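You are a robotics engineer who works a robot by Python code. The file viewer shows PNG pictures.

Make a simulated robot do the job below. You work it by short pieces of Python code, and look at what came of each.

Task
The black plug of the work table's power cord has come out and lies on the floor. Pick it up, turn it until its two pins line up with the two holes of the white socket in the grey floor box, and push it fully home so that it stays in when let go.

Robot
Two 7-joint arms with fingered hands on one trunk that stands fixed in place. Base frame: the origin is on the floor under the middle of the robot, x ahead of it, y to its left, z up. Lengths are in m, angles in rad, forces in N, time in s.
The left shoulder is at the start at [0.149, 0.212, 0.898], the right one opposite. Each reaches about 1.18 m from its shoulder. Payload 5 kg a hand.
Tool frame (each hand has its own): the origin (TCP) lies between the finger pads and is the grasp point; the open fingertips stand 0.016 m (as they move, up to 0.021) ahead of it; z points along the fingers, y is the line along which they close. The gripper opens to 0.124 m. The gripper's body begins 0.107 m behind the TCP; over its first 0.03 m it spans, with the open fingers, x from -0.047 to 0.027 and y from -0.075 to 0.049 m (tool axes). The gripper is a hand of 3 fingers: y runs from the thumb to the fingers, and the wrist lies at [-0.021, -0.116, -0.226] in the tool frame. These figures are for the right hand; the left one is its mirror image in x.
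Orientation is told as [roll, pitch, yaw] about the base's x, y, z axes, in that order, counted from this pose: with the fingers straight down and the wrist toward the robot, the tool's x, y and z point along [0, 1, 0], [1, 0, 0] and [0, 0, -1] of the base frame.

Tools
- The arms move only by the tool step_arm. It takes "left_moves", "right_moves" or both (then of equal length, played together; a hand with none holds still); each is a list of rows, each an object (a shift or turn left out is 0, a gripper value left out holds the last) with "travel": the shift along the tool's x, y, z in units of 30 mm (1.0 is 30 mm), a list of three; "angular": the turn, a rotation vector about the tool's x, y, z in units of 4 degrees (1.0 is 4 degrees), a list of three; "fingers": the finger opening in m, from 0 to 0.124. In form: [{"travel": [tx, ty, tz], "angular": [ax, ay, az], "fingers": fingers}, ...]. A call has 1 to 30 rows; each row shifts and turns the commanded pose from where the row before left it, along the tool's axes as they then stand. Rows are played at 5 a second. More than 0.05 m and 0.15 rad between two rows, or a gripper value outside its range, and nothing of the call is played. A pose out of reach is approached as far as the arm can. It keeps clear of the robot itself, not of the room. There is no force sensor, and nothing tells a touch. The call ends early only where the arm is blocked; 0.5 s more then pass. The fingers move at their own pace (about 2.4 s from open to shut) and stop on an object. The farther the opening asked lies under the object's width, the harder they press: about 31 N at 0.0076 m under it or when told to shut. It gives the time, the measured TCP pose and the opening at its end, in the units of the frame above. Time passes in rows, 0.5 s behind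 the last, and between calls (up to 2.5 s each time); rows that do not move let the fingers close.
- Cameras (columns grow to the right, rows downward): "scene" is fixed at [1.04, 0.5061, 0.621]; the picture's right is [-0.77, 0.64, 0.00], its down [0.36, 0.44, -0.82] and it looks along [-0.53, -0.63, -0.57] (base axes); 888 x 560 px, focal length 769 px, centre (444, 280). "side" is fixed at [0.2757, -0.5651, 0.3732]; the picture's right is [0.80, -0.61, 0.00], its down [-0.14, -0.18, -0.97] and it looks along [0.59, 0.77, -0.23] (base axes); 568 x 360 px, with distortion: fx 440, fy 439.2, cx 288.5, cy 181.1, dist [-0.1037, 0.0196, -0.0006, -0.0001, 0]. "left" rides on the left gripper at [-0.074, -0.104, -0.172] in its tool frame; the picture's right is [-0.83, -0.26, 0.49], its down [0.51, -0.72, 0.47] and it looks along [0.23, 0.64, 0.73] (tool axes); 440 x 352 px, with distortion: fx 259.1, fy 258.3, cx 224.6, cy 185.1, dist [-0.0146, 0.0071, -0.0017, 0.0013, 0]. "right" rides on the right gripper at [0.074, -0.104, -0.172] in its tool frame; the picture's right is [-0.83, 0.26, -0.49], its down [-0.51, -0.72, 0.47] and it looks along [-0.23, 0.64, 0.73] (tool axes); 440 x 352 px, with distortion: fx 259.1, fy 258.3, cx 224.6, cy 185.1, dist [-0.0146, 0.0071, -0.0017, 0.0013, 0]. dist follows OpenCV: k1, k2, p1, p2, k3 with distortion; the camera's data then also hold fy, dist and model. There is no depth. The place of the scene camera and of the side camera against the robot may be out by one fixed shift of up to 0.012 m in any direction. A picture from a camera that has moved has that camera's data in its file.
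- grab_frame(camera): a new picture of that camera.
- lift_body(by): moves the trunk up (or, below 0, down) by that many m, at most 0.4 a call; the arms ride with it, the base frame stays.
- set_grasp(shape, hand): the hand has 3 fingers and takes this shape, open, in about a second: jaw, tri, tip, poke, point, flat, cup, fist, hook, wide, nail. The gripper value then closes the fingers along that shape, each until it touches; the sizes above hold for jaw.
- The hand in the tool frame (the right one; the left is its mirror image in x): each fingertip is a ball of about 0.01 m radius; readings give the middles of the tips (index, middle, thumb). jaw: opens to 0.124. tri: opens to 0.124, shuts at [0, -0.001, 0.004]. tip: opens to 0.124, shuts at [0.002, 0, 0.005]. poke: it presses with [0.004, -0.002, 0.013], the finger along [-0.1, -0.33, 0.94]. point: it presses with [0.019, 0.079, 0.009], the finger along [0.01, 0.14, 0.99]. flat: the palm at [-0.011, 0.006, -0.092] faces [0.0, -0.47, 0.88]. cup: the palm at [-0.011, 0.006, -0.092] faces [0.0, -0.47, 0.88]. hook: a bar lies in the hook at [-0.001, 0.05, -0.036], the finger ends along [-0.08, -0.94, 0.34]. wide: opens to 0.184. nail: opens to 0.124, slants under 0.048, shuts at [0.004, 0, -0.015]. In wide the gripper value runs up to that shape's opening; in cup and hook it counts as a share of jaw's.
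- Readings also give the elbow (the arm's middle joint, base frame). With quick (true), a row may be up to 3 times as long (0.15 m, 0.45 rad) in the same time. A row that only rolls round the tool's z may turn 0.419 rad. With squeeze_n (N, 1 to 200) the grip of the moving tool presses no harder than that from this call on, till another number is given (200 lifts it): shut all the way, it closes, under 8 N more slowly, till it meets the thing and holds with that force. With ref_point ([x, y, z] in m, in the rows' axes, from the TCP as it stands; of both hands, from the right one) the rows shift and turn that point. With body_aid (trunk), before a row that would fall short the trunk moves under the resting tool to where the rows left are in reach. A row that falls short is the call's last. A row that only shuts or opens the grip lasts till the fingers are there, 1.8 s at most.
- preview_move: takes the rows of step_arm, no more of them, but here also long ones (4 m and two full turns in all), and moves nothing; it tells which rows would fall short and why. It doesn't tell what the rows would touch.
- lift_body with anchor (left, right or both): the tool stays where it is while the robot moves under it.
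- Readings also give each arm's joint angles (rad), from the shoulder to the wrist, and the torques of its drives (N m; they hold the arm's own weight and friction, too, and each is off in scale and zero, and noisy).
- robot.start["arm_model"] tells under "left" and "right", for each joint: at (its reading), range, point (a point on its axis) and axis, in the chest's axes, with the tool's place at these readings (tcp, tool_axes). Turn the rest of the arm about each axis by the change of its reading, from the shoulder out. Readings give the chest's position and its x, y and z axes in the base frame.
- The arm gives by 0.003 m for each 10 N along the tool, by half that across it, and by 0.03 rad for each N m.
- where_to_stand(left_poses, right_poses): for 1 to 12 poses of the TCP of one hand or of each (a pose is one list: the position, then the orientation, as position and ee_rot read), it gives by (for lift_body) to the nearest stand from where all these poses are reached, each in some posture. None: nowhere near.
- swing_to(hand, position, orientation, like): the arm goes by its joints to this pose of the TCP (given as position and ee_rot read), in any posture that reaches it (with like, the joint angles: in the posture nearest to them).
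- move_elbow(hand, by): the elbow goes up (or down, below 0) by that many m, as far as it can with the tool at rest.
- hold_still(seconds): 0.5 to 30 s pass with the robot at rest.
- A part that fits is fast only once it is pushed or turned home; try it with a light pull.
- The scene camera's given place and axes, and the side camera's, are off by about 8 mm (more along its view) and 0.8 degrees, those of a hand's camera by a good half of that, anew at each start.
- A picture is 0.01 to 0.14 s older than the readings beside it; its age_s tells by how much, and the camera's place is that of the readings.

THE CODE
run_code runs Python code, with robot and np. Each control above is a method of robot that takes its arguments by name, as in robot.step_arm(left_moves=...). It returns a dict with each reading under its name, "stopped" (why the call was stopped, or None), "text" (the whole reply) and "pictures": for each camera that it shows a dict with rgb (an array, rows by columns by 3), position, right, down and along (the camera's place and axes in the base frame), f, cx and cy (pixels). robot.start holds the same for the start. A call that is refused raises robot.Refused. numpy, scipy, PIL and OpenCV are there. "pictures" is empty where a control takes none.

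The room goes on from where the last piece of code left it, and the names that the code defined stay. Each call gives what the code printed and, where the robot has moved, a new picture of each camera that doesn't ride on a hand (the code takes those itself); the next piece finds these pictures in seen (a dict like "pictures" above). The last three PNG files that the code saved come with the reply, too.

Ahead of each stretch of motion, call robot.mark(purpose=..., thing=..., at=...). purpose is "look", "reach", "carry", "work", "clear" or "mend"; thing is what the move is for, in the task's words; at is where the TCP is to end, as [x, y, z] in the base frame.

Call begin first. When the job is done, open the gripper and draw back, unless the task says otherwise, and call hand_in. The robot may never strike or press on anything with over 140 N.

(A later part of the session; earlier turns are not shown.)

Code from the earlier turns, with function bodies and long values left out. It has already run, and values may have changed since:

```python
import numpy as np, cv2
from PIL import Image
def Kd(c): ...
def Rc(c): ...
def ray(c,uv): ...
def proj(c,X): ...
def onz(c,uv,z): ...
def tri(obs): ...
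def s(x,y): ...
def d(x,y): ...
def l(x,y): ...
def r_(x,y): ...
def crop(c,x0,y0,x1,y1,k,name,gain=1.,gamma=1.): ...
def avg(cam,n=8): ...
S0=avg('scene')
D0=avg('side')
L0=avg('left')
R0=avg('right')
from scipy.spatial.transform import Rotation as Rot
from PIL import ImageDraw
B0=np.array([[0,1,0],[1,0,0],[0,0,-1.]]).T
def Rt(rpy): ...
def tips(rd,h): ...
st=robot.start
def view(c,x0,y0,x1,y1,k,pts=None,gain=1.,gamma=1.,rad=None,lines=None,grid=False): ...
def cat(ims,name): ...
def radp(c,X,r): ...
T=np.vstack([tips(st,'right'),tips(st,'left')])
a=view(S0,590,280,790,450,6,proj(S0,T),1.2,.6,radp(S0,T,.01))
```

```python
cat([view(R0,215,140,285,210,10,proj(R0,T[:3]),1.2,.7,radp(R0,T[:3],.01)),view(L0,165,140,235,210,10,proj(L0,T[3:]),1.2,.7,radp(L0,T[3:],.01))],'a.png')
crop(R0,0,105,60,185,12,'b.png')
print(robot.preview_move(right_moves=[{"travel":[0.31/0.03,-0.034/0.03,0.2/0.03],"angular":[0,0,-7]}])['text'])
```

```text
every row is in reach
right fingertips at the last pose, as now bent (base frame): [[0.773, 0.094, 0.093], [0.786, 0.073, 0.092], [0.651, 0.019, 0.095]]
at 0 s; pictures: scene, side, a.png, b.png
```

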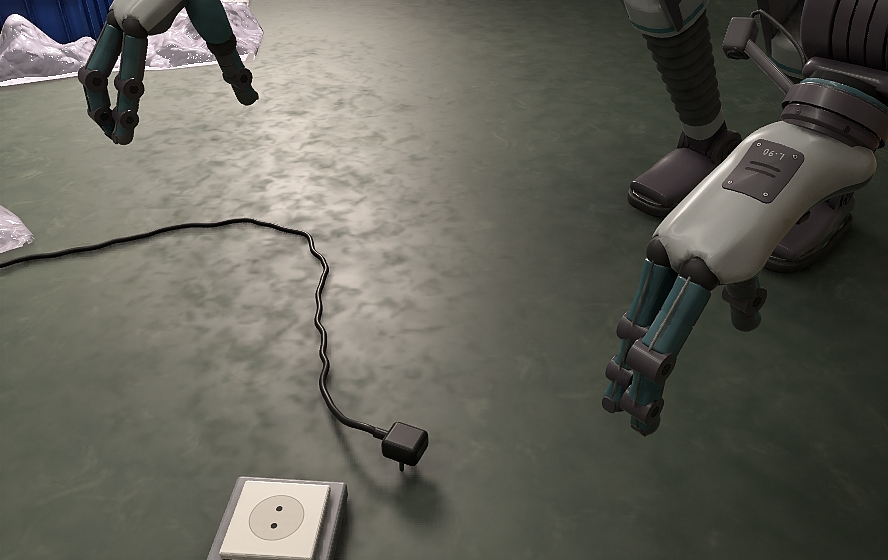

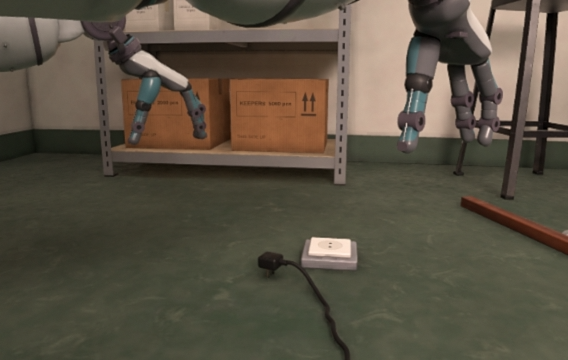

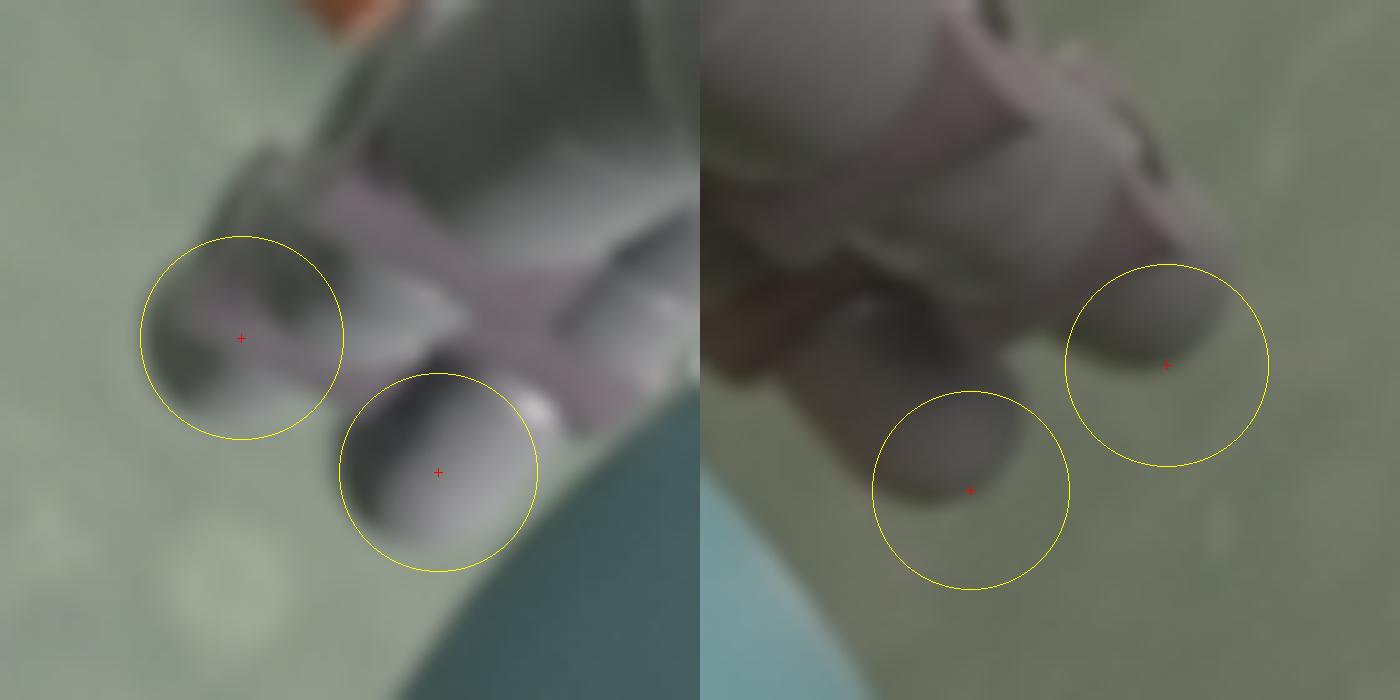

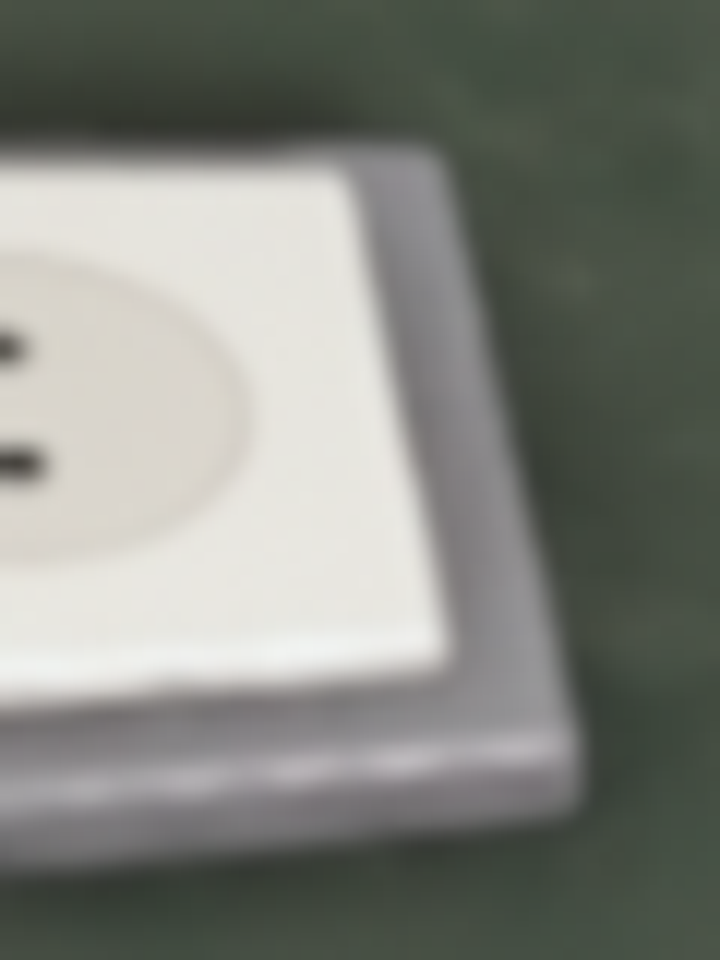

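```python
from scipy.optimize import least_squares
def px(x0,y0,k): return lambda x,y:(x0+x/k-0.5,y0+y/k-0.5)
def corr(c,p):
    # p: shift (3) and turn (3) in the camera's own axes
    R=Rc(c);n=dict(c);n['position']=np.array(c['position'])+R.T@p[:3]
    R2=Rot.from_rotvec(p[3:6]).as_matrix()@R
    n['right'],n['down'],n['along']=R2;return n
def Rz(a): return Rot.from_euler('z',a).as_matrix()
names={'scene':6,'side':6,'left':6,'right':6,'sock':7,'plug':8,'pp':2}
def unpack(x):
    o={};i=0
    for k,n in names.items(): o[k]=x[i:i+n];i+=n
    return o
def sockpt(q,u,v,z=0): return q[:3]+Rz(q[3])@np.array([u,v,z])
def plugR(q): return Rz(q[3])@Rot.from_rotvec([q[4],q[5],0]).as_matrix()
def plugpt(q,u,v,z): return q[:3]+plugR(q)@np.array([u,v,z])  # origin between the pin tips
OBS=[]
def add(cam,c,fn,uv,sg): OBS.append((cam,c,fn,np.array(uv),sg))
fix=lambda X:(lambda o:X)
hole=lambda sgn:(lambda o:sockpt(o['sock'],sgn*o['sock'][6],0))
cor=lambda a,b:(lambda o:sockpt(o['sock'],a*o['sock'][4],b*o['sock'][4]))
flo=lambda a,b:(lambda o:sockpt(o['sock'],a*o['sock'][5],b*o['sock'][5],-o['sock'][2]))
top=lambda a,b:(lambda o:plugpt(o['plug'],a*o['plug'][6],b*o['pp'][0],o['plug'][7]))
pin=lambda a:(lambda o:plugpt(o['plug'],a*o['sock'][6],0,0))
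f=px(70,60,6);add('scene',S0,fix(T[0]),f(325,450),1.5);add('scene',S0,fix(T[2]),f(1065,215),1.5)
f=px(590,280,6);add('scene',S0,fix(T[3]),f(165,705),2.5);add('scene',S0,fix(T[4]),f(335,838),2);add('scene',S0,fix(T[5]),f(930,228),2)
f=px(115,95,7)
for i,p in [(5,(133,312)),(3,(608,275)),(4,(578,268))]: add('side',D0,fix(T[i]),f(*p),1)
f=px(390-105,95,7)
for i,p in [(2,(860,345)),(0,(1280,283)),(1,(1403,305))]: add('side',D0,fix(T[i]),f(*p),1)
f=px(215,140,10);add('right',R0,fix(T[0]),f(238,330),1.5);add('right',R0,fix(T[1]),f(432,460),1.2)
f=px(165-70,140,10);add('left',L0,fix(T[3]),f(1133,272),1.2);add('left',L0,fix(T[4]),f(928,412),1.2)
NT=len(OBS)
C=[(-1,-1),(-1,1),(1,1),(1,-1)]
for cam,c,f,hs,cs in [('scene',S0,px(195,465,8),[(674,349),(631,486)],[(408,126),(1078,163),(925,748),(192,702)]),
    ('side',D0,px(295,230,18),[(628,302),(638,241)],[(1003,445),(243,405),(303,127),(1003,165)]),
    ('left',L0,px(320,65,12),[(631,364),(482,372)],[(962,122),(825,603),(182,608),(330,183)]),
    ('right',R0,px(0,105,12),[(15,465),(-3,350)],[(448,645),None,None,(345,168)])]:
    for sg,p in zip([-1,1],hs): add(cam,c,hole(sg),f(*p),0.25 if cam!='right' else 0.6)
    for ab,p in zip(C,cs):
        if p: add(cam,c,cor(*ab),f(*p),0.6)
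f=px(295,230,18);add('side',D0,flo(-1,1),f(122,672),.6);add('side',D0,flo(-1,-1),f(1112,722),.6)
add('right',R0,flo(-1,-1),px(0,105,12)(585,812),.7)
f=px(360,410,12)
for ab,p in zip(C,[(450,158),(770,255),(630,460),(305,352)]): add('scene',S0,top(*ab),f(*p),.5)
add('scene',S0,pin(1),f(502,728),.6)
f=px(250,243,20);add('side',D0,pin(1),f(460,620),.6);add('side',D0,pin(-1),f(355,700),1.)
add('side',D0,top(-1,-1),f(470,335),1);add('side',D0,top(1,1),f(335,185),1);add('side',D0,top(1,-1),f(615,232),1);add('side',D0,top(-1,1),f(210,275),1)
f=px(390,120,16)
for ab,p in [((1,-1),(540,265)),((1,1),(315,535)),((-1,1),(690,660))]: add('left',L0,top(*ab),f(*p),.8)
def res(x):
    o=unpack(x);r=[]
    for cam,c,fn,uv,sg in OBS: r+=list((proj(corr(c,o[cam]),fn(o))[0]-uv)/sg)
    for k in['scene','side']: r+=list(o[k][:3]/0.009)+list(o[k][3:]/0.01)
    for k in['left','right']: r+=list(o[k][:3]/0.004)+list(o[k][3:]/0.006)
    r+=[o['plug'][2]/0.0005,o['plug'][5]/0.01,o['plug'][4]/0.1]
    return np.array(r)
x0=np.r_[np.zeros(24),.86,.055,.035,.8,.04,.05,.0095,.715,.06,0,.48,0,0,.015,.045,.015,0]
sol=least_squares(res,x0,x_scale=0.01);O=unpack(sol.x)
sd_=unpack(np.sqrt(np.diag(np.linalg.pinv(sol.jac.T@sol.jac))))
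for k in O: print(k,O[k],'\n   +-',sd_[k])
print(np.round(sol.fun,1))
```

```text
scene [-0.0013  0.008   0.004   0.0007 -0.0096 -0.0073] 
   +- [0.0034 0.0026 0.0021 0.0038 0.0046 0.0025]
side [-0.0048  0.0019  0.0084  0.0116 -0.0101  0.0042] 
   +- [0.0028 0.0024 0.0021 0.0031 0.0034 0.0029]
left [ 0.0037  0.0042  0.0169  0.0158  0.0083 -0.0032] 
   +- [0.0015 0.0012 0.0022 0.0037 0.0044 0.0032]
right [ 0.0008  0.0009 -0.002   0.0028  0.0029  0.0053] 
   +- [0.0017 0.0016 0.0024 0.0048 0.0046 0.0036]
sock [0.8615 0.0561 0.0288 0.7874 0.0411 0.0538 0.0096] 
   +- [0.001  0.0009 0.0007 0.0044 0.0002 0.0006 0.0002]
plug [ 0.7152  0.0621 -0.0001  0.443   0.0079 -0.0081  0.0131  0.0412] 
   +- [0.0011 0.0011 0.0005 0.0138 0.0142 0.0089 0.0003 0.0007]
pp [ 0.0151 21.9202] 
   +- [0.0003 0.    ]
[-0.2  0.6  0.3  0.8 -0.1  0.4 -0.1 -0.4 -0.1  0.5  0.4 -1.2  0.3  0.2
 -0.5  0.2 -0.3  0.2 -0.  -0.2 -0.6 -0.4  0.2 -0.4  0.3 -0.1  0.5  0.1
  0.3 -0.2 -0.1  0.4  0.1  0.5 -0.4 -1.6 -0.5 -0.8  0.2  0.2 -0.2 -0.4
  0.9  0.6 -0.1  0.1 -0.1 -1.2  0.3 -1.  -0.1 -0.  -0.8 -0.5  0.3  0.9
  0.2  0.8 -0.4  0.  -0.1 -0.9 -0.5 -0.6 -0.2 -0.5  0.9  0.5  0.5 -0.1
 -0.4 -0.2 -0.7 -0.4 -0.5  0.5 -0.3  0.8 -1.   0.7  0.  -1.  -0.3 -0.
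  0.4  0.7  0.5  0.7  0.4 -0.7 -0.   0.1  0.2  0.2  0.7  0.5  0.1 -0.3
  0.2  0.4 -0.6  0.2 -0.1 -0.3  0.9 -0.4 -1.3 -1.1 -0.1  0.9  0.4  0.1
 -1.  -0.7 -0.5  0.2  0.9  1.2 -1.   0.4  0.9  1.   4.2  2.6  1.4 -0.5
  0.2  0.2 -0.5  0.5  0.5  0.9 -0.3 -0.8  0.1]
at 0 s; pictures: none, as the robot has not moved
```

```python
from scipy.spatial.transform import Slerp
def pose(rd,h='right'): return np.array(rd[h+'_position']),Rt(rd[h+'_ee_rot'])
def rows_from(p0,R0_,ps,Rs,fs=None):
    rows=[];p,R=p0,R0_
    for i,(q,Q) in enumerate(zip(ps,Rs)):
        row={'travel':list(map(float,R.T@(q-p)/0.03)),'angular':list(map(float,Rot.from_matrix(R.T@Q).as_rotvec()/np.radians(4)))}
        if fs is not None: row['fingers']=float(fs[i])
        rows.append(row);p,R=q,Q
    return rows
def ease(n): t=np.arange(1,n+1)/n;return 0.5-0.5*np.cos(np.pi*t)
def bez(ctrl,t):
    c=[np.array(a,float) for a in ctrl]
    while len(c)>1: c=[(1-t)*a+t*b for a,b in zip(c[:-1],c[1:])]
    return c[0]
def path(p0,R0_,ctrl,R1,n,f0=None,f1=None):
    ts=ease(n);sl=Slerp([0,1],Rot.from_matrix([R0_,R1]))
    return rows_from(p0,R0_,[bez([p0]+list(ctrl),t) for t in ts],[sl(min(t,1)).as_matrix() for t in ts],None if f1 is None else [f0+(f1-f0)*t for t in ts])
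def show(r):
    for k in ['t','stopped','right_position','right_ee_rot','right_width','right_fingertips','right_joint angles','right_joint torques','right_elbow','left_position','left_ee_rot','chest position','trunk travel left (down, up)']: print(k,r.get(k))
yaw=0.443;Rg=Rt([0,0,yaw])
pre=np.array([0.7152,0.0621,0.085])+Rg@np.array([0.003,0,0])
robot.mark(purpose='reach',thing='black plug',at=[float(v) for v in pre])
r=robot.lift_body(by=-0.1);show(r)
rd1=r
p0,R0_=pose(r)
rows=path(p0,R0_,[[0.728,-0.05,0.19],pre+[0,0,0.06],pre],Rg,15,0.124,0.07)
print(robot.preview_move(right_moves=rows)['text'])
print(max(np.linalg.norm(a['travel'])*0.03 for a in rows))
S1=avg('scene',3);D1=avg('side',4);L1=avg('left',4);R1=avg('right',4)
cat([crop(L1,0,0,440,352,2,None),crop(R1,0,0,440,352,2,None)],'a.png')
```

```text
t 1.7
stopped None
right_position [0.7493, -0.2563, 0.1959]
right_ee_rot [0.002, 0.0, 0.001]
right_width 0.1238
right_fingertips [[0.0096, 0.0721, 0.004], [-0.0154, 0.0717, 0.0048], [0.0004, -0.0718, 0.0026]]
right_joint angles [0.815, 0.278, -0.087, 1.857, 0.176, -1.171, 0.171]
right_joint torques [22.29, 8.37, 5.65, 16.64, 0.09, 1.42, 0.28]
right_elbow [0.2011, -0.3389, 0.3517]
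left_position [0.6278, 0.2966, 0.1491]
left_ee_rot [-0.002, 0.001, -0.001]
chest position [0.1571, 0.0005, 0.8283]
trunk travel left (down, up) [0.0, 0.563]
every row is in reach
right fingertips at the last pose, as now bent (base frame): [[0.774, 0.102, 0.081], [0.786, 0.08, 0.08], [0.649, 0.033, 0.083]]
0.04384025923517904
at 2 s; pictures: scene, side, a.png
```

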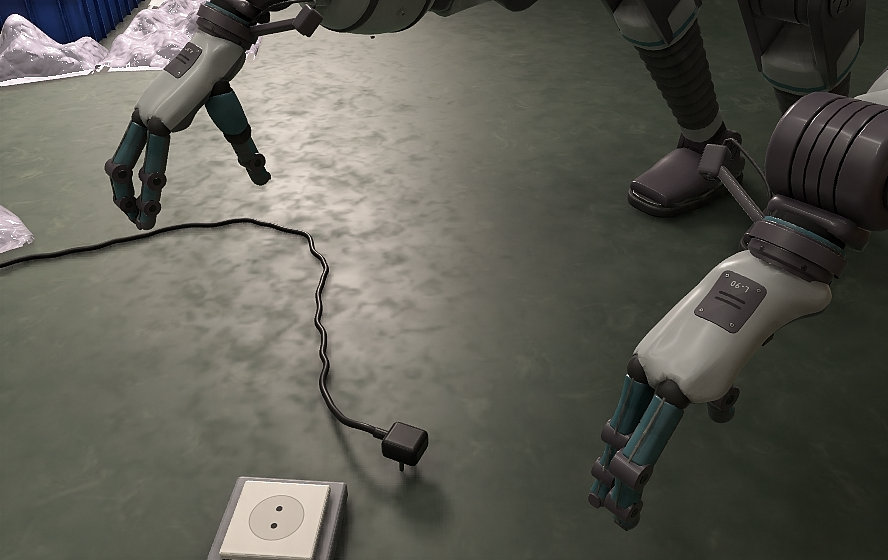

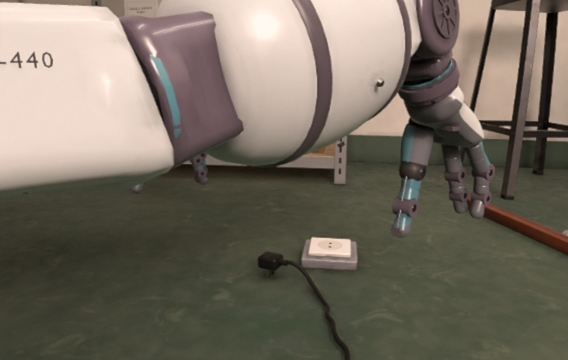

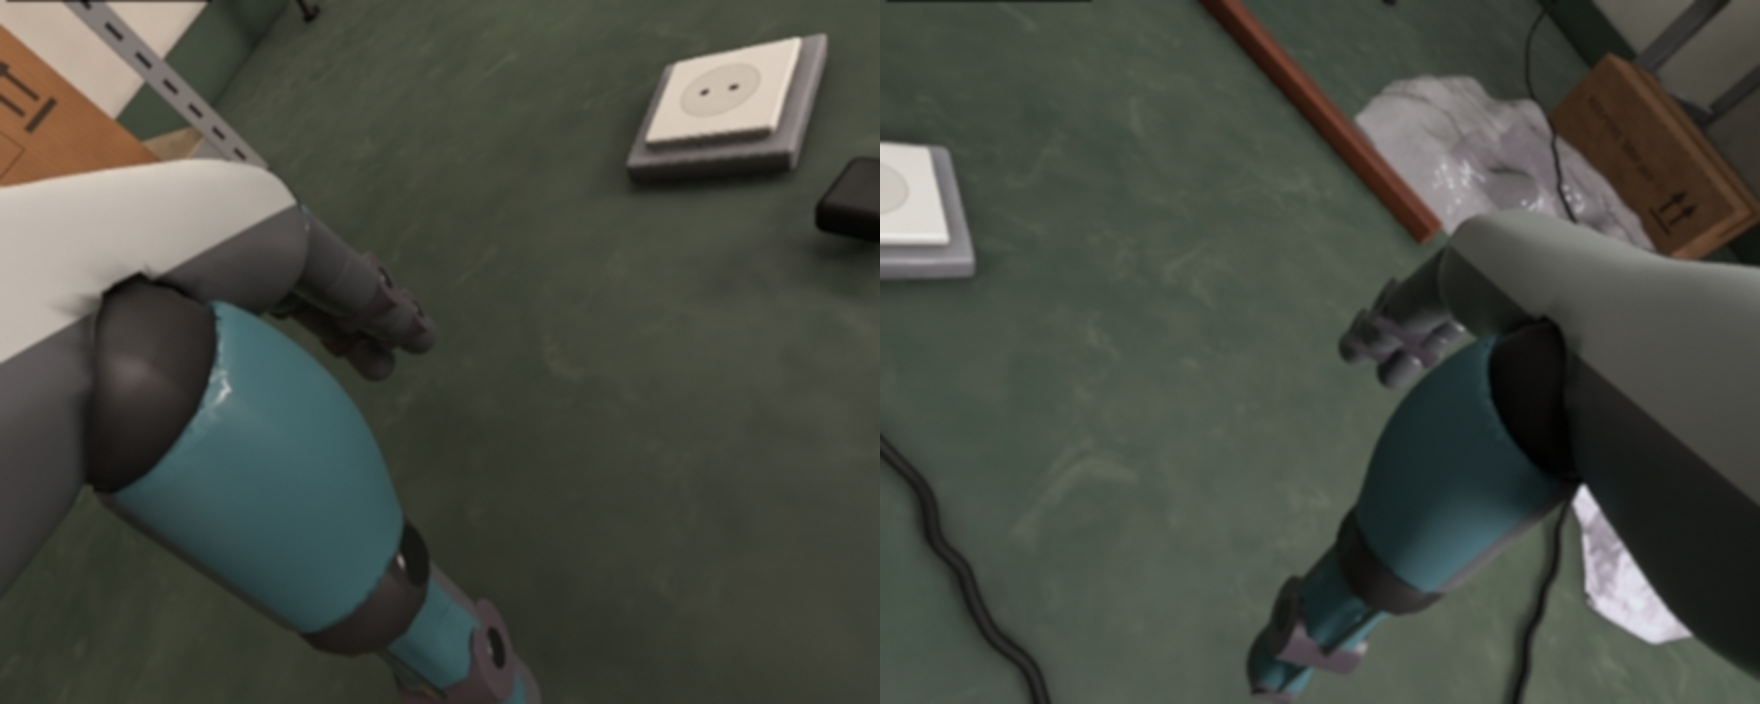

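```python
r=robot.step_arm(right_moves=rows);show(r);rd2=r
S2=avg('scene',3);D2=avg('side',4);L2=avg('left',4);R2=avg('right',6)
cat([crop(L2,0,0,440,352,2,None),crop(R2,0,0,440,352,2,None)],'a.png')
```

```text
t 5.2
stopped None
right_position [0.715, 0.0644, 0.0849]
right_ee_rot [0.0, 0.002, 0.443]
right_width 0.0679
right_fingertips [[0.0085, 0.0444, 0.0046], [-0.0154, 0.044, 0.0055], [0.0003, -0.0433, 0.0032]]
right_joint angles [1.005, 0.206, -0.733, 1.562, 0.07, -0.939, 0.335]
right_joint torques [24.44, -3.91, 5.82, 17.0, -0.02, 1.37, 0.37]
right_elbow [0.2775, -0.2869, 0.3527]
left_position [0.6282, 0.2962, 0.1488]
left_ee_rot [-0.002, 0.001, -0.001]
chest position [0.1571, 0.0005, 0.8281]
trunk travel left (down, up) [0.0, 0.563]
at 5 s; pictures: scene, side, a.png
```

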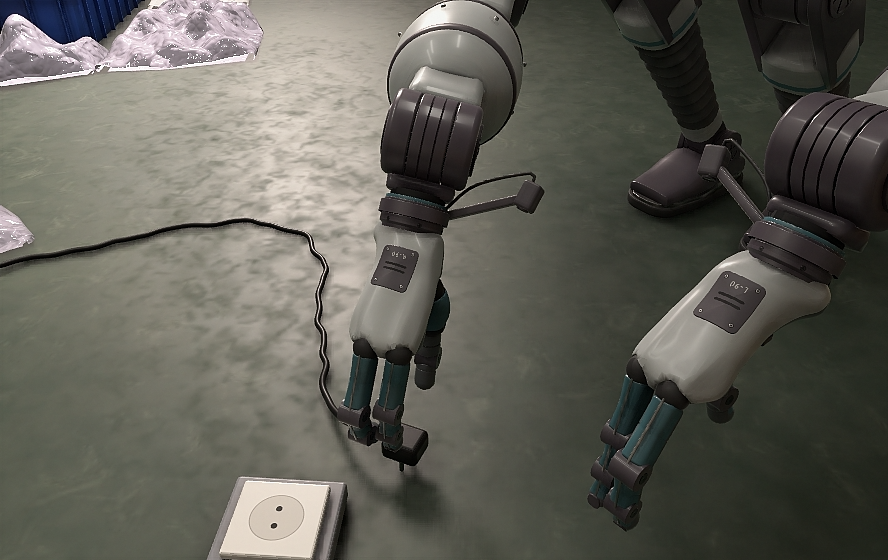

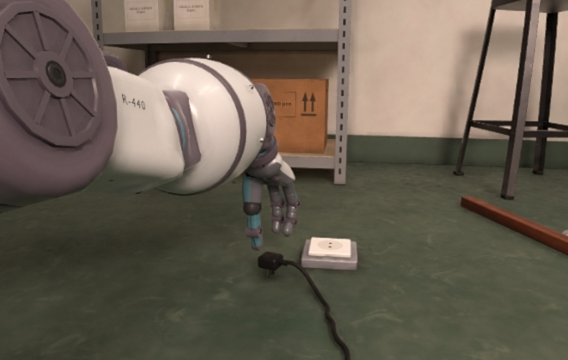

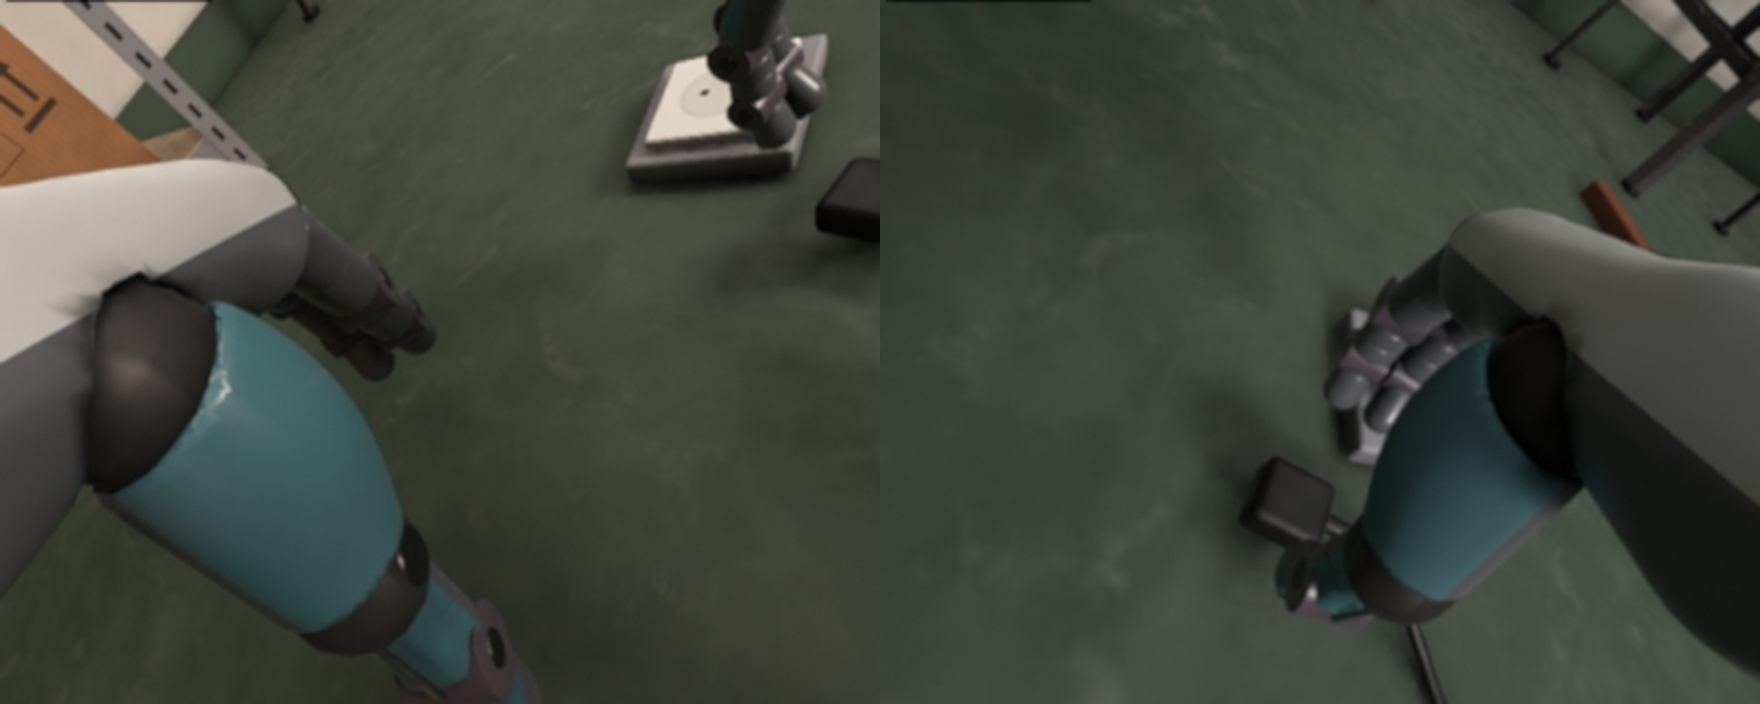

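```python
def cc(cam,c): return corr(c,O[cam])
def plug_lines(q,hu=0.017,hv=0.019):
    L=[]
    L.append([plugpt(q,a*q[6],b*O['pp'][0],q[7]) for a,b in C+C[:1]])
    for a in(-1,1): L.append([plugpt(q,a*0.0095,0,0),plugpt(q,a*0.0095,0,0.019)])
    return L
T2=tips(rd2,'right')
ims=[]
for cam,c,box,k in [('right',R2,(170,170,270,290),7),('scene',S2,(335,360,445,480),7)]:
    c2=cc(cam,c);ims.append(view(c,*box,k,proj(c2,T2),1.3,.6,radp(c2,T2,.01),[proj(c2,l) for l in plug_lines(O['plug'])]))
cat(ims,'a.png');ims=[]
for cam,c,box,k in [('side',D2,(240,210,310,285),11),('left',L2,(350,20,440,130),8)]:
    c2=cc(cam,c);ims.append(view(c,*box,k,proj(c2,T2),1.3,.6,radp(c2,T2,.01),[proj(c2,l) for l in plug_lines(O['plug'])]))
cat(ims,'b.png')
crop(R2,175,220,240,285,14,'c.png',1.6,.6)
```

```text
at 5 s; pictures: a.png, b.png, c.png
```

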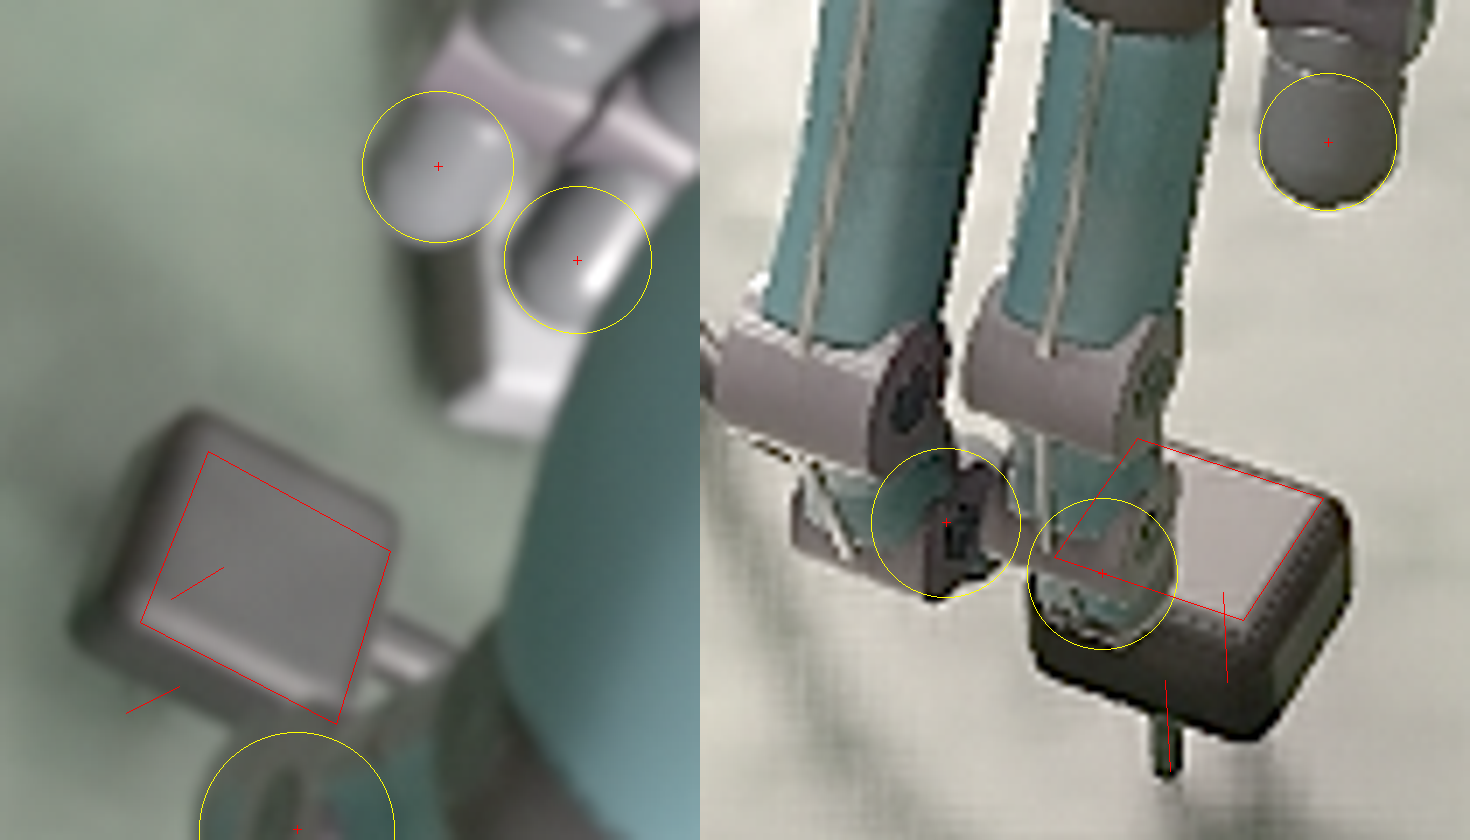

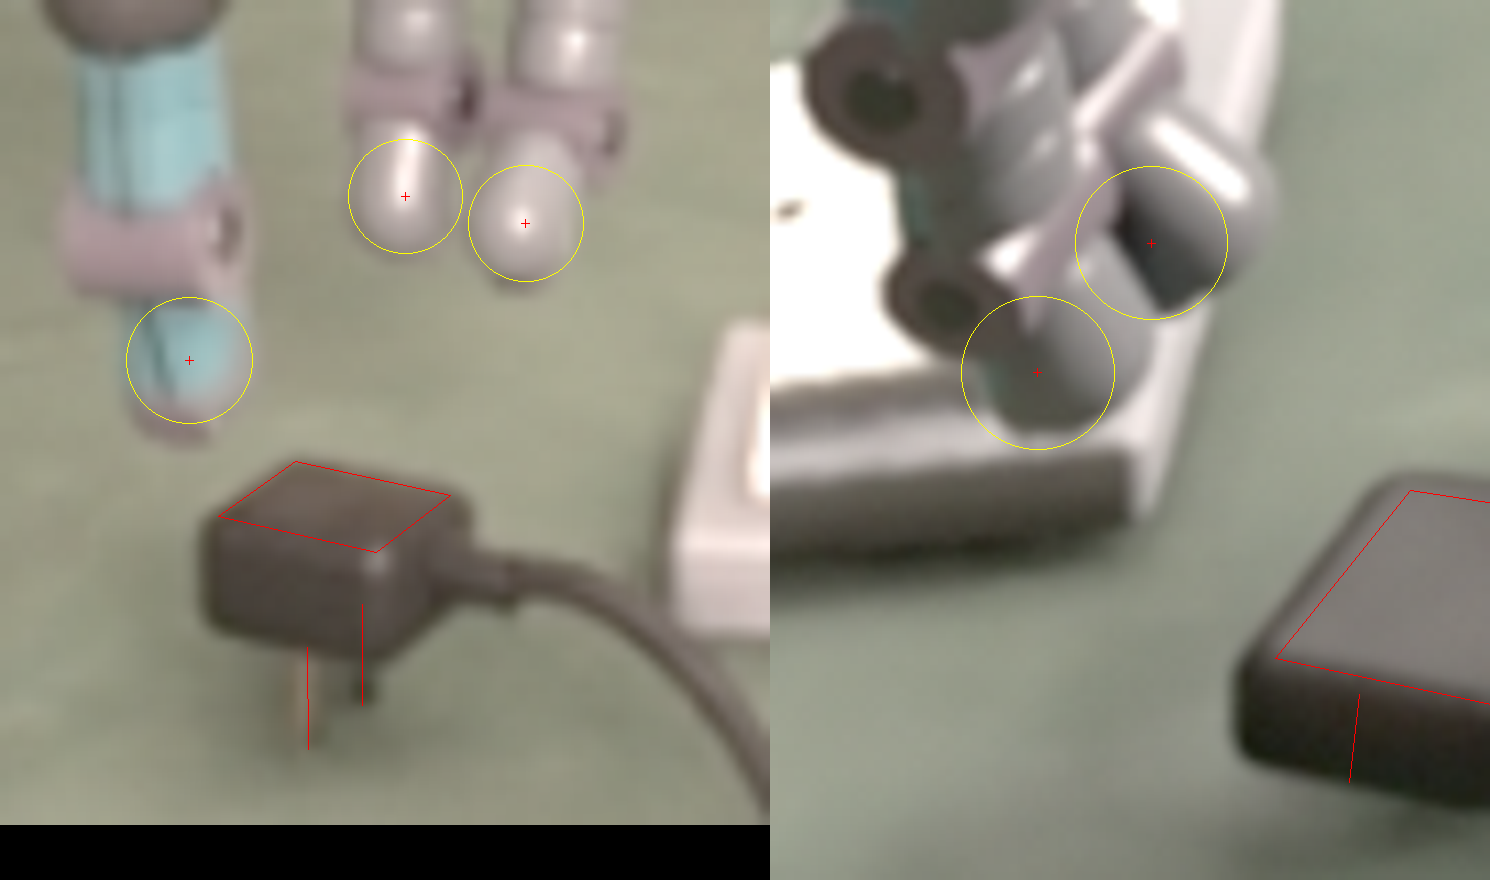

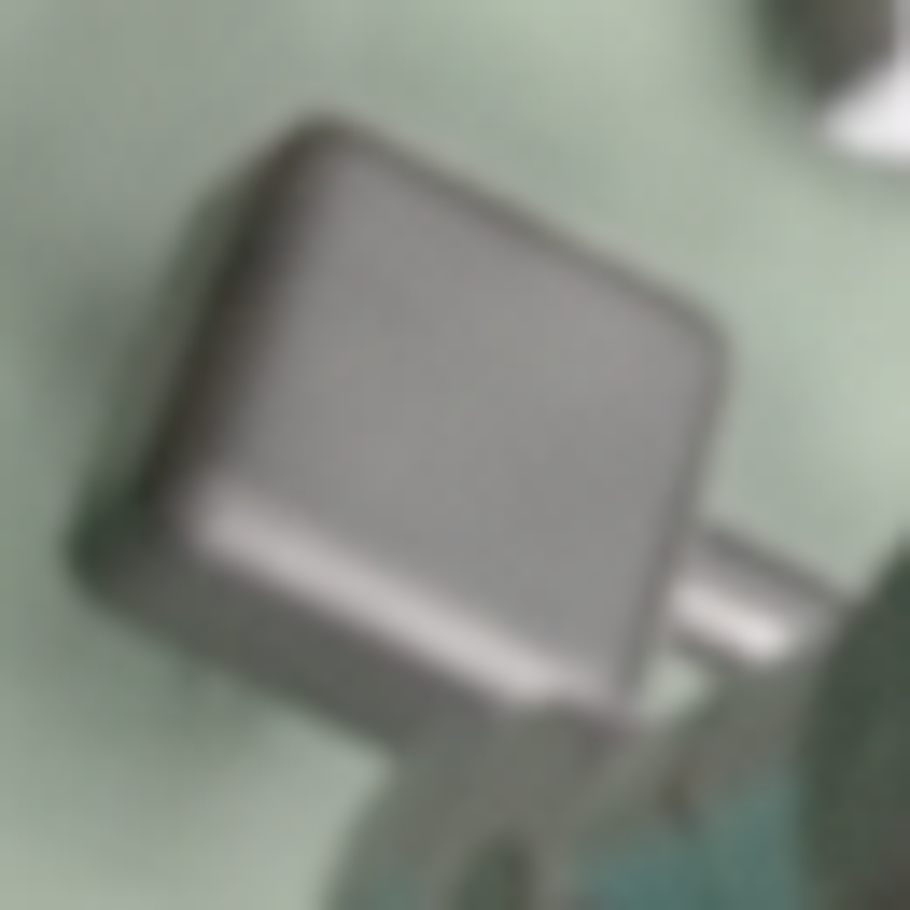

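```python
f=px(175,220,14)
for ab,p in [((1,1),(345,165)),((1,-1),(690,345)),((-1,1),(215,500)),((-1,-1),(595,690))]: add('right',R2,top(*ab),f(*p),.8)
f=px(170,170,7);add('right',R2,fix(T2[0]),f(440,178),1.2);add('right',R2,fix(T2[1]),f(580,268),1.2)
add('scene',S2,fix(T2[2]),px(235,360,7)(1330,140),1.2)
f=px(240,210,11)
for i,p in [(2,(183,378)),(0,(403,203)),(1,(521,237))]: add('side',D2,fix(T2[i]),f(*p),.8)
f=px(350-770/8,20,8);add('left',L2,fix(T2[0]),f(1068,355),1.2);add('left',L2,fix(T2[1]),f(1195,232),1.2)
def blob(c,uv,r=4):
    g=c['rgb'].mean(2);x,y=int(round(uv[0])),int(round(uv[1]))
    w=g[y-r:y+r+1,x-r:x+r+1];bg=np.median(np.r_[w[0],w[-1],w[:,0],w[:,-1]]);a=np.clip(bg-w-0.15*(bg-w.min()),0,None)
    Y,X=np.mgrid[y-r:y+r+1,x-r:x+r+1];return np.array([(a*X).sum(),(a*Y).sum()])/a.sum()
for g,uv in [(-1,(733/2,87/2)),(1,(704/2,92/2))]:
    b=blob(L1,uv);print(b,proj(cc('left',L1),hole(g)(O)));add('left',L1,hole(g),b,.4)
def res(x):
    o=unpack(x);r=[]
    for cam,c,fn,uv,sg in OBS: r+=list((proj(corr(c,o[cam]),fn(o))[0]-uv)/sg)
    for k in['scene','side']: r+=list(o[k][:3]/[.009,.009,.014])+list(o[k][3:]/0.01)
    for k in['left','right']: r+=list(o[k][:3]/[.004,.004,.008])+list(o[k][3:]/0.007)
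    r+=[o['plug'][2]/0.0005,o['plug'][5]/0.01,o['plug'][4]/0.1,o['pp'][1]]
    return np.array(r)
sol=least_squares(res,sol.x,x_scale=0.01);O=unpack(sol.x)
sd_=unpack(np.sqrt(np.diag(np.linalg.pinv(sol.jac.T@sol.jac))))
for k in O: print(k,O[k],'\n   +-',sd_[k])
print(np.round(sol.fun,1))
```

```text
[366.3927  43.144 ] [[366.6034  44.5236]]
[351.8594  45.6835] [[351.895  46.915]]
scene [-0.0022  0.0058  0.0021  0.0052 -0.011  -0.0067] 
   +- [0.0034 0.0025 0.0019 0.0034 0.0044 0.0023]
side [-0.0027  0.0018  0.0111  0.0105 -0.0079  0.0032] 
   +- [0.0027 0.0022 0.002  0.0028 0.0033 0.0025]
left [ 0.0025  0.0047  0.0242  0.0119  0.0046 -0.0014] 
   +- [0.0011 0.0011 0.0013 0.0034 0.0032 0.0027]
right [ 0.0011  0.0003 -0.004   0.0017  0.0029  0.0025] 
   +- [0.0012 0.0015 0.0022 0.0052 0.0042 0.003 ]
sock [0.8631 0.0582 0.0293 0.7865 0.041  0.0537 0.0096] 
   +- [0.0007 0.0006 0.0005 0.0043 0.0002 0.0006 0.0001]
plug [ 0.7173  0.0647  0.      0.4491  0.0008 -0.0065  0.013   0.042 ] 
   +- [0.0007 0.0007 0.0004 0.0112 0.0129 0.0086 0.0002 0.0006]
pp [0.0149 0.    ] 
   +- [0.0002 1.    ]
[-0.  -0.3  0.3 -0.2 -0.4  0.1 -0.5 -0.8 -0.7  0.2 -0.1 -0.6 -0.   0.7
 -0.7  0.8 -0.6  0.4  0.3 -0.  -0.2 -0.2 -0.1  0.2 -0.1  0.5  0.3  0.
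 -0.5  0.  -0.1  0.7  0.2  0.3 -0.3 -1.7 -0.7 -0.8  0.1  0.3  0.1 -0.5
  0.9  0.5  0.   0.2 -0.3 -1.2  0.3 -1.1  0.   0.1 -0.8 -0.4  0.1  0.4
 -0.1  0.3 -0.1 -0.3  0.2 -0.9 -1.1 -0.7 -0.6 -0.8  1.1  0.3  0.7 -0.
 -0.6 -0.6 -0.9 -0.2 -0.6  0.8 -0.4  1.2 -1.1  0.5  0.2 -0.9 -0.7  0.
  0.4  1.   1.   1.   0.2 -0.1 -0.2  0.2  0.3  0.2  0.5 -0.1 -0.  -0.6
 -0.1 -0.1 -0.7 -0.1 -0.  -0.1  1.2 -0.1 -0.5 -0.8  0.  -0.4  1.1  0.8
 -0.1 -0.3  0.3  0.3 -0.6 -0.7 -0.7 -0.4 -0.4 -1.1  0.4 -1.   0.2  0.1
  0.4 -0.6  0.3  0.2 -0.9 -0.7  0.8  0.8  0.2  0.5 -0.2  0.6  0.1  0.5
 -1.1 -0.7 -0.3  0.2  0.8  1.1 -0.8  0.3  0.6  1.2  3.   1.7  0.7 -0.2
  0.3  0.1 -0.5  0.2  0.4  0.4  0.1 -0.6  0.   0. ]
at 5 s; pictures: none, as the robot has not moved
```

```python
Rg=Rt([0,0,0.449])
g=np.array([0.7173,0.0647,0.0372])+Rg@np.array([0.003,0,0])
robot.mark(purpose='reach',thing='black plug',at=[float(v) for v in g])
p0,R0_=pose(rd2)
rows=path(p0,R0_,[g+[0,0,0.025],g],Rg,6,0.068,0.052)
rows+=[{'fingers':0.0}]
r=robot.step_arm(right_moves=rows);show(r);rd3=r
S3=avg('scene',3);D3=avg('side',4);L3=avg('left',4);R3=avg('right',6)
T3=tips(rd3,'right');ims=[]
for cam,c,box,k in [('right',R3,(180,190,290,300),7),('scene',S3,(350,380,460,490),7)]:
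    c2=cc(cam,c);ims.append(view(c,*box,k,proj(c2,T3),1.3,.6,radp(c2,T3,.01),[proj(c2,l) for l in plug_lines(O['plug'])]))
cat(ims,'a.png');ims=[]
for cam,c,box,k in [('side',D3,(240,220,310,290),11),('left',L3,(350,40,440,140),8)]:
    c2=cc(cam,c);ims.append(view(c,*box,k,proj(c2,T3),1.3,.6,radp(c2,T3,.01),[proj(c2,l) for l in plug_lines(O['plug'])]))
cat(ims,'b.png')
```

```text
t 8.2
stopped None
right_position [0.7142, 0.0672, 0.0364]
right_ee_rot [0.002, 0.003, 0.443]
right_width 0.0326
right_fingertips [[0.0092, 0.0242, 0.0038], [-0.0166, 0.0255, 0.0054], [0.0001, -0.0258, 0.0029]]
right_joint angles [1.007, 0.182, -0.745, 1.436, 0.051, -0.833, 0.344]
right_joint torques [25.26, -4.74, 5.51, 16.75, -0.07, 1.45, 0.35]
right_elbow [0.282, -0.2745, 0.3513]
left_position [0.6282, 0.2963, 0.1487]
left_ee_rot [-0.002, 0.001, -0.001]
chest position [0.1577, -0.0003, 0.828]
trunk travel left (down, up) [0.0, 0.563]
at 8 s; pictures: scene, side, a.png, b.png
```

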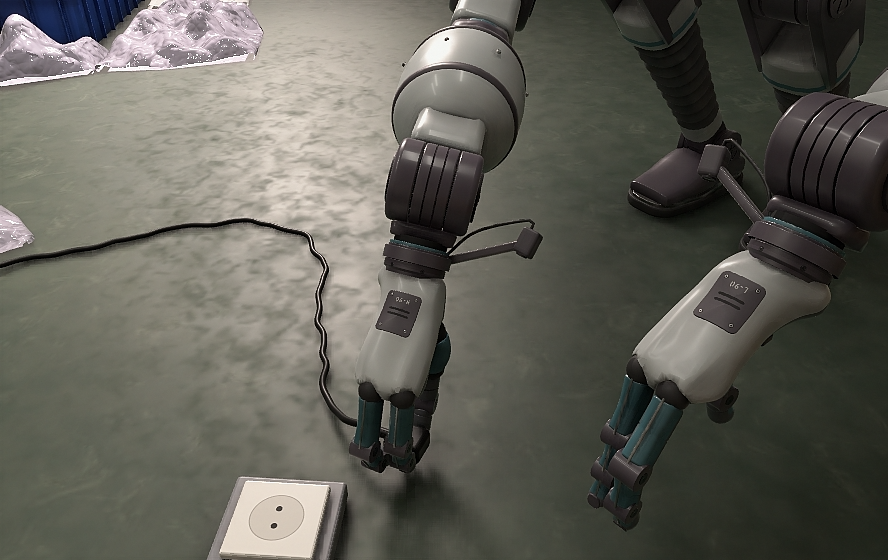

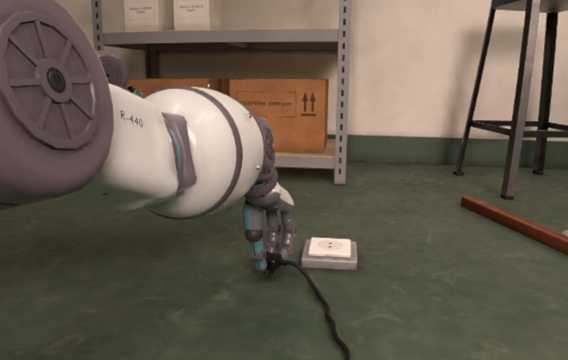

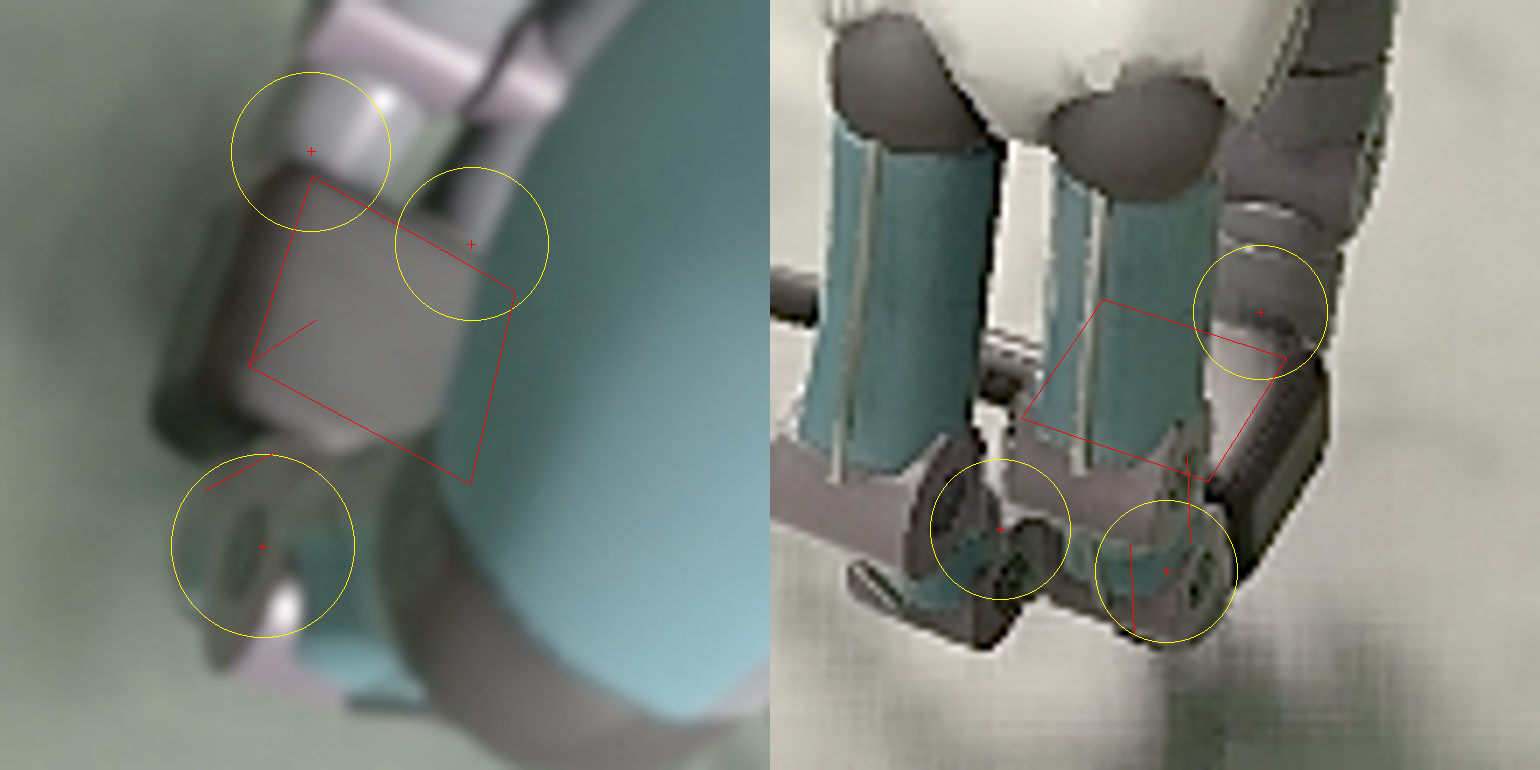

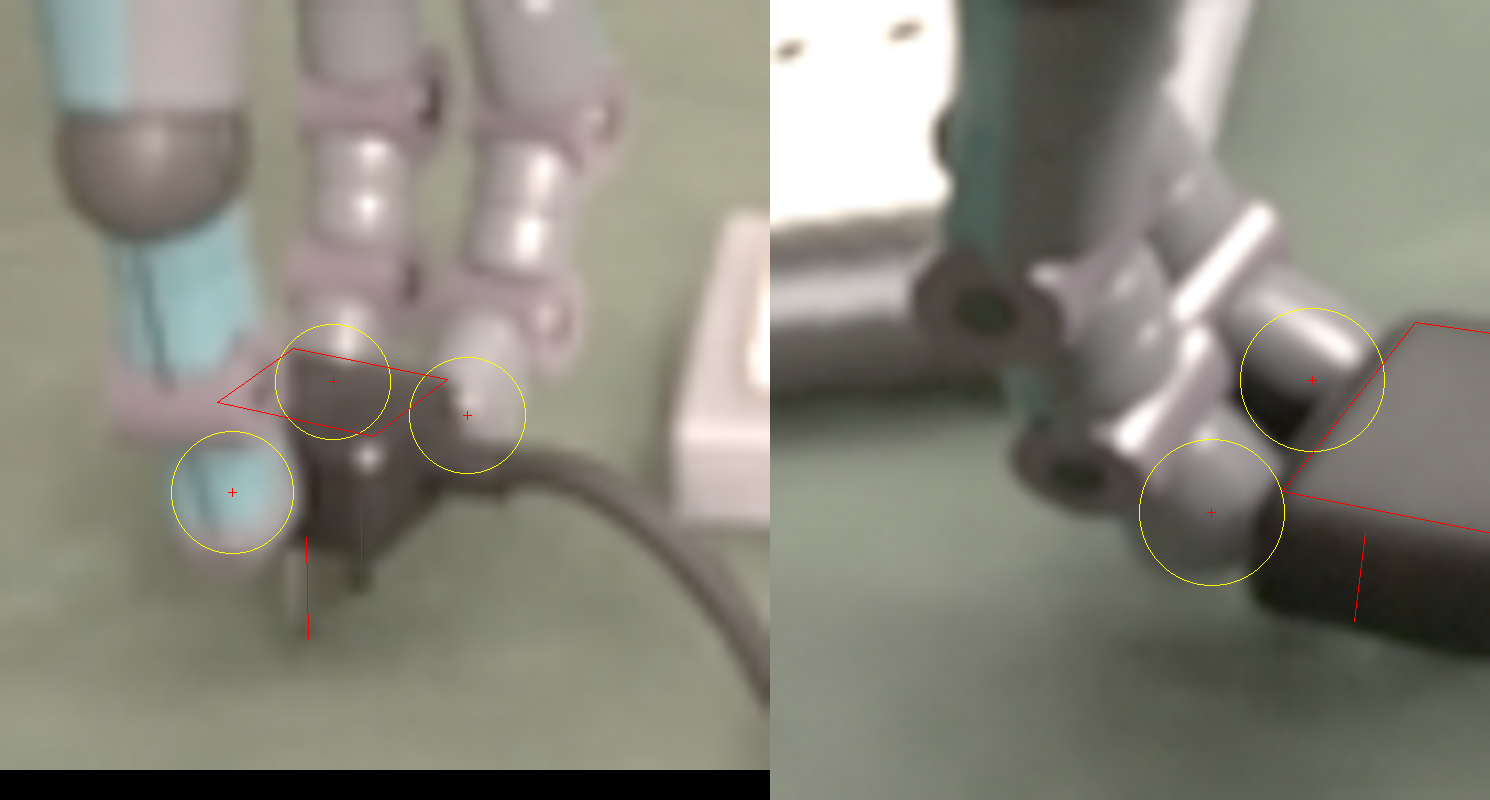

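```python
Rs=Rt([0,0,0.7865])
hov=O['sock'][:3]+Rs@np.array([0.003,0.0005,0])+[0,0,0.0364+0.009]
robot.mark(purpose='carry',thing='black plug',at=[float(v) for v in hov])
p0,R0_=pose(rd3)
rows=path(p0,R0_,[p0+[0,0,0.08],np.r_[hov[:2],0.115]+[-0.02,0,0],hov],Rs,16)
print(robot.preview_move(right_moves=rows)['text'])
print(np.array([bez([p0,p0+[0,0,0.08],np.r_[hov[:2],0.115]+[-0.02,0,0],hov],t) for t in ease(16)]))
r=robot.step_arm(right_moves=rows);show(r);rd4=r
S4=avg('scene',6);D4=avg('side',10);L4=avg('left',10);R4=avg('right',10)
cat([crop(R4,170,190,290,310,6,None,1.2,.7),crop(S4,215,430,335,560,6,None,1.2,.7)],'a.png')
cat([crop(D4,295,205,365,275,11,None,1.2,.7),crop(L4,320,0,410,80,10,None,1.2,.7)],'b.png')
```

```text
every row is in reach
right fingertips at the last pose, as now bent (base frame): [[0.872, 0.084, 0.071], [0.891, 0.067, 0.072], [0.843, 0.042, 0.073]]
[[0.7142 0.0672 0.0387]
 [0.7147 0.0672 0.0452]
 [0.7168 0.0671 0.0549]
 [0.7216 0.0668 0.0664]
 [0.7305 0.0664 0.0781]
 [0.7436 0.0657 0.0885]
 [0.7607 0.0649 0.0962]
 [0.7802 0.064  0.1007]
 [0.8004 0.063  0.1017]
 [0.819  0.0622 0.0996]
 [0.8347 0.0615 0.0953]
 [0.8463 0.0611 0.0897]
 [0.8541 0.0608 0.084 ]
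 [0.8585 0.0607 0.0791]
 [0.8607 0.0607 0.0758]
 [0.8613 0.0607 0.0747]]
t 11.7
stopped None
right_position [0.862, 0.0595, 0.0762]
right_ee_rot [-0.006, 0.003, 0.793]
right_width 0.0293
right_fingertips [[0.0079, 0.0238, 0.0056], [-0.0149, 0.0236, 0.004], [0.0001, -0.0258, 0.0029]]
right_joint angles [1.377, 0.182, -0.862, 1.086, 0.668, -0.74, -0.239]
right_joint torques [40.3, -3.99, 9.1, 15.3, 0.46, 1.49, 0.24]
right_elbow [0.4401, -0.2705, 0.4207]
left_position [0.6282, 0.2962, 0.1487]
left_ee_rot [-0.002, 0.001, -0.001]
chest position [0.1577, -0.0003, 0.8281]
trunk travel left (down, up) [0.0, 0.563]
at 12 s; pictures: scene, side, a.png, b.png
```

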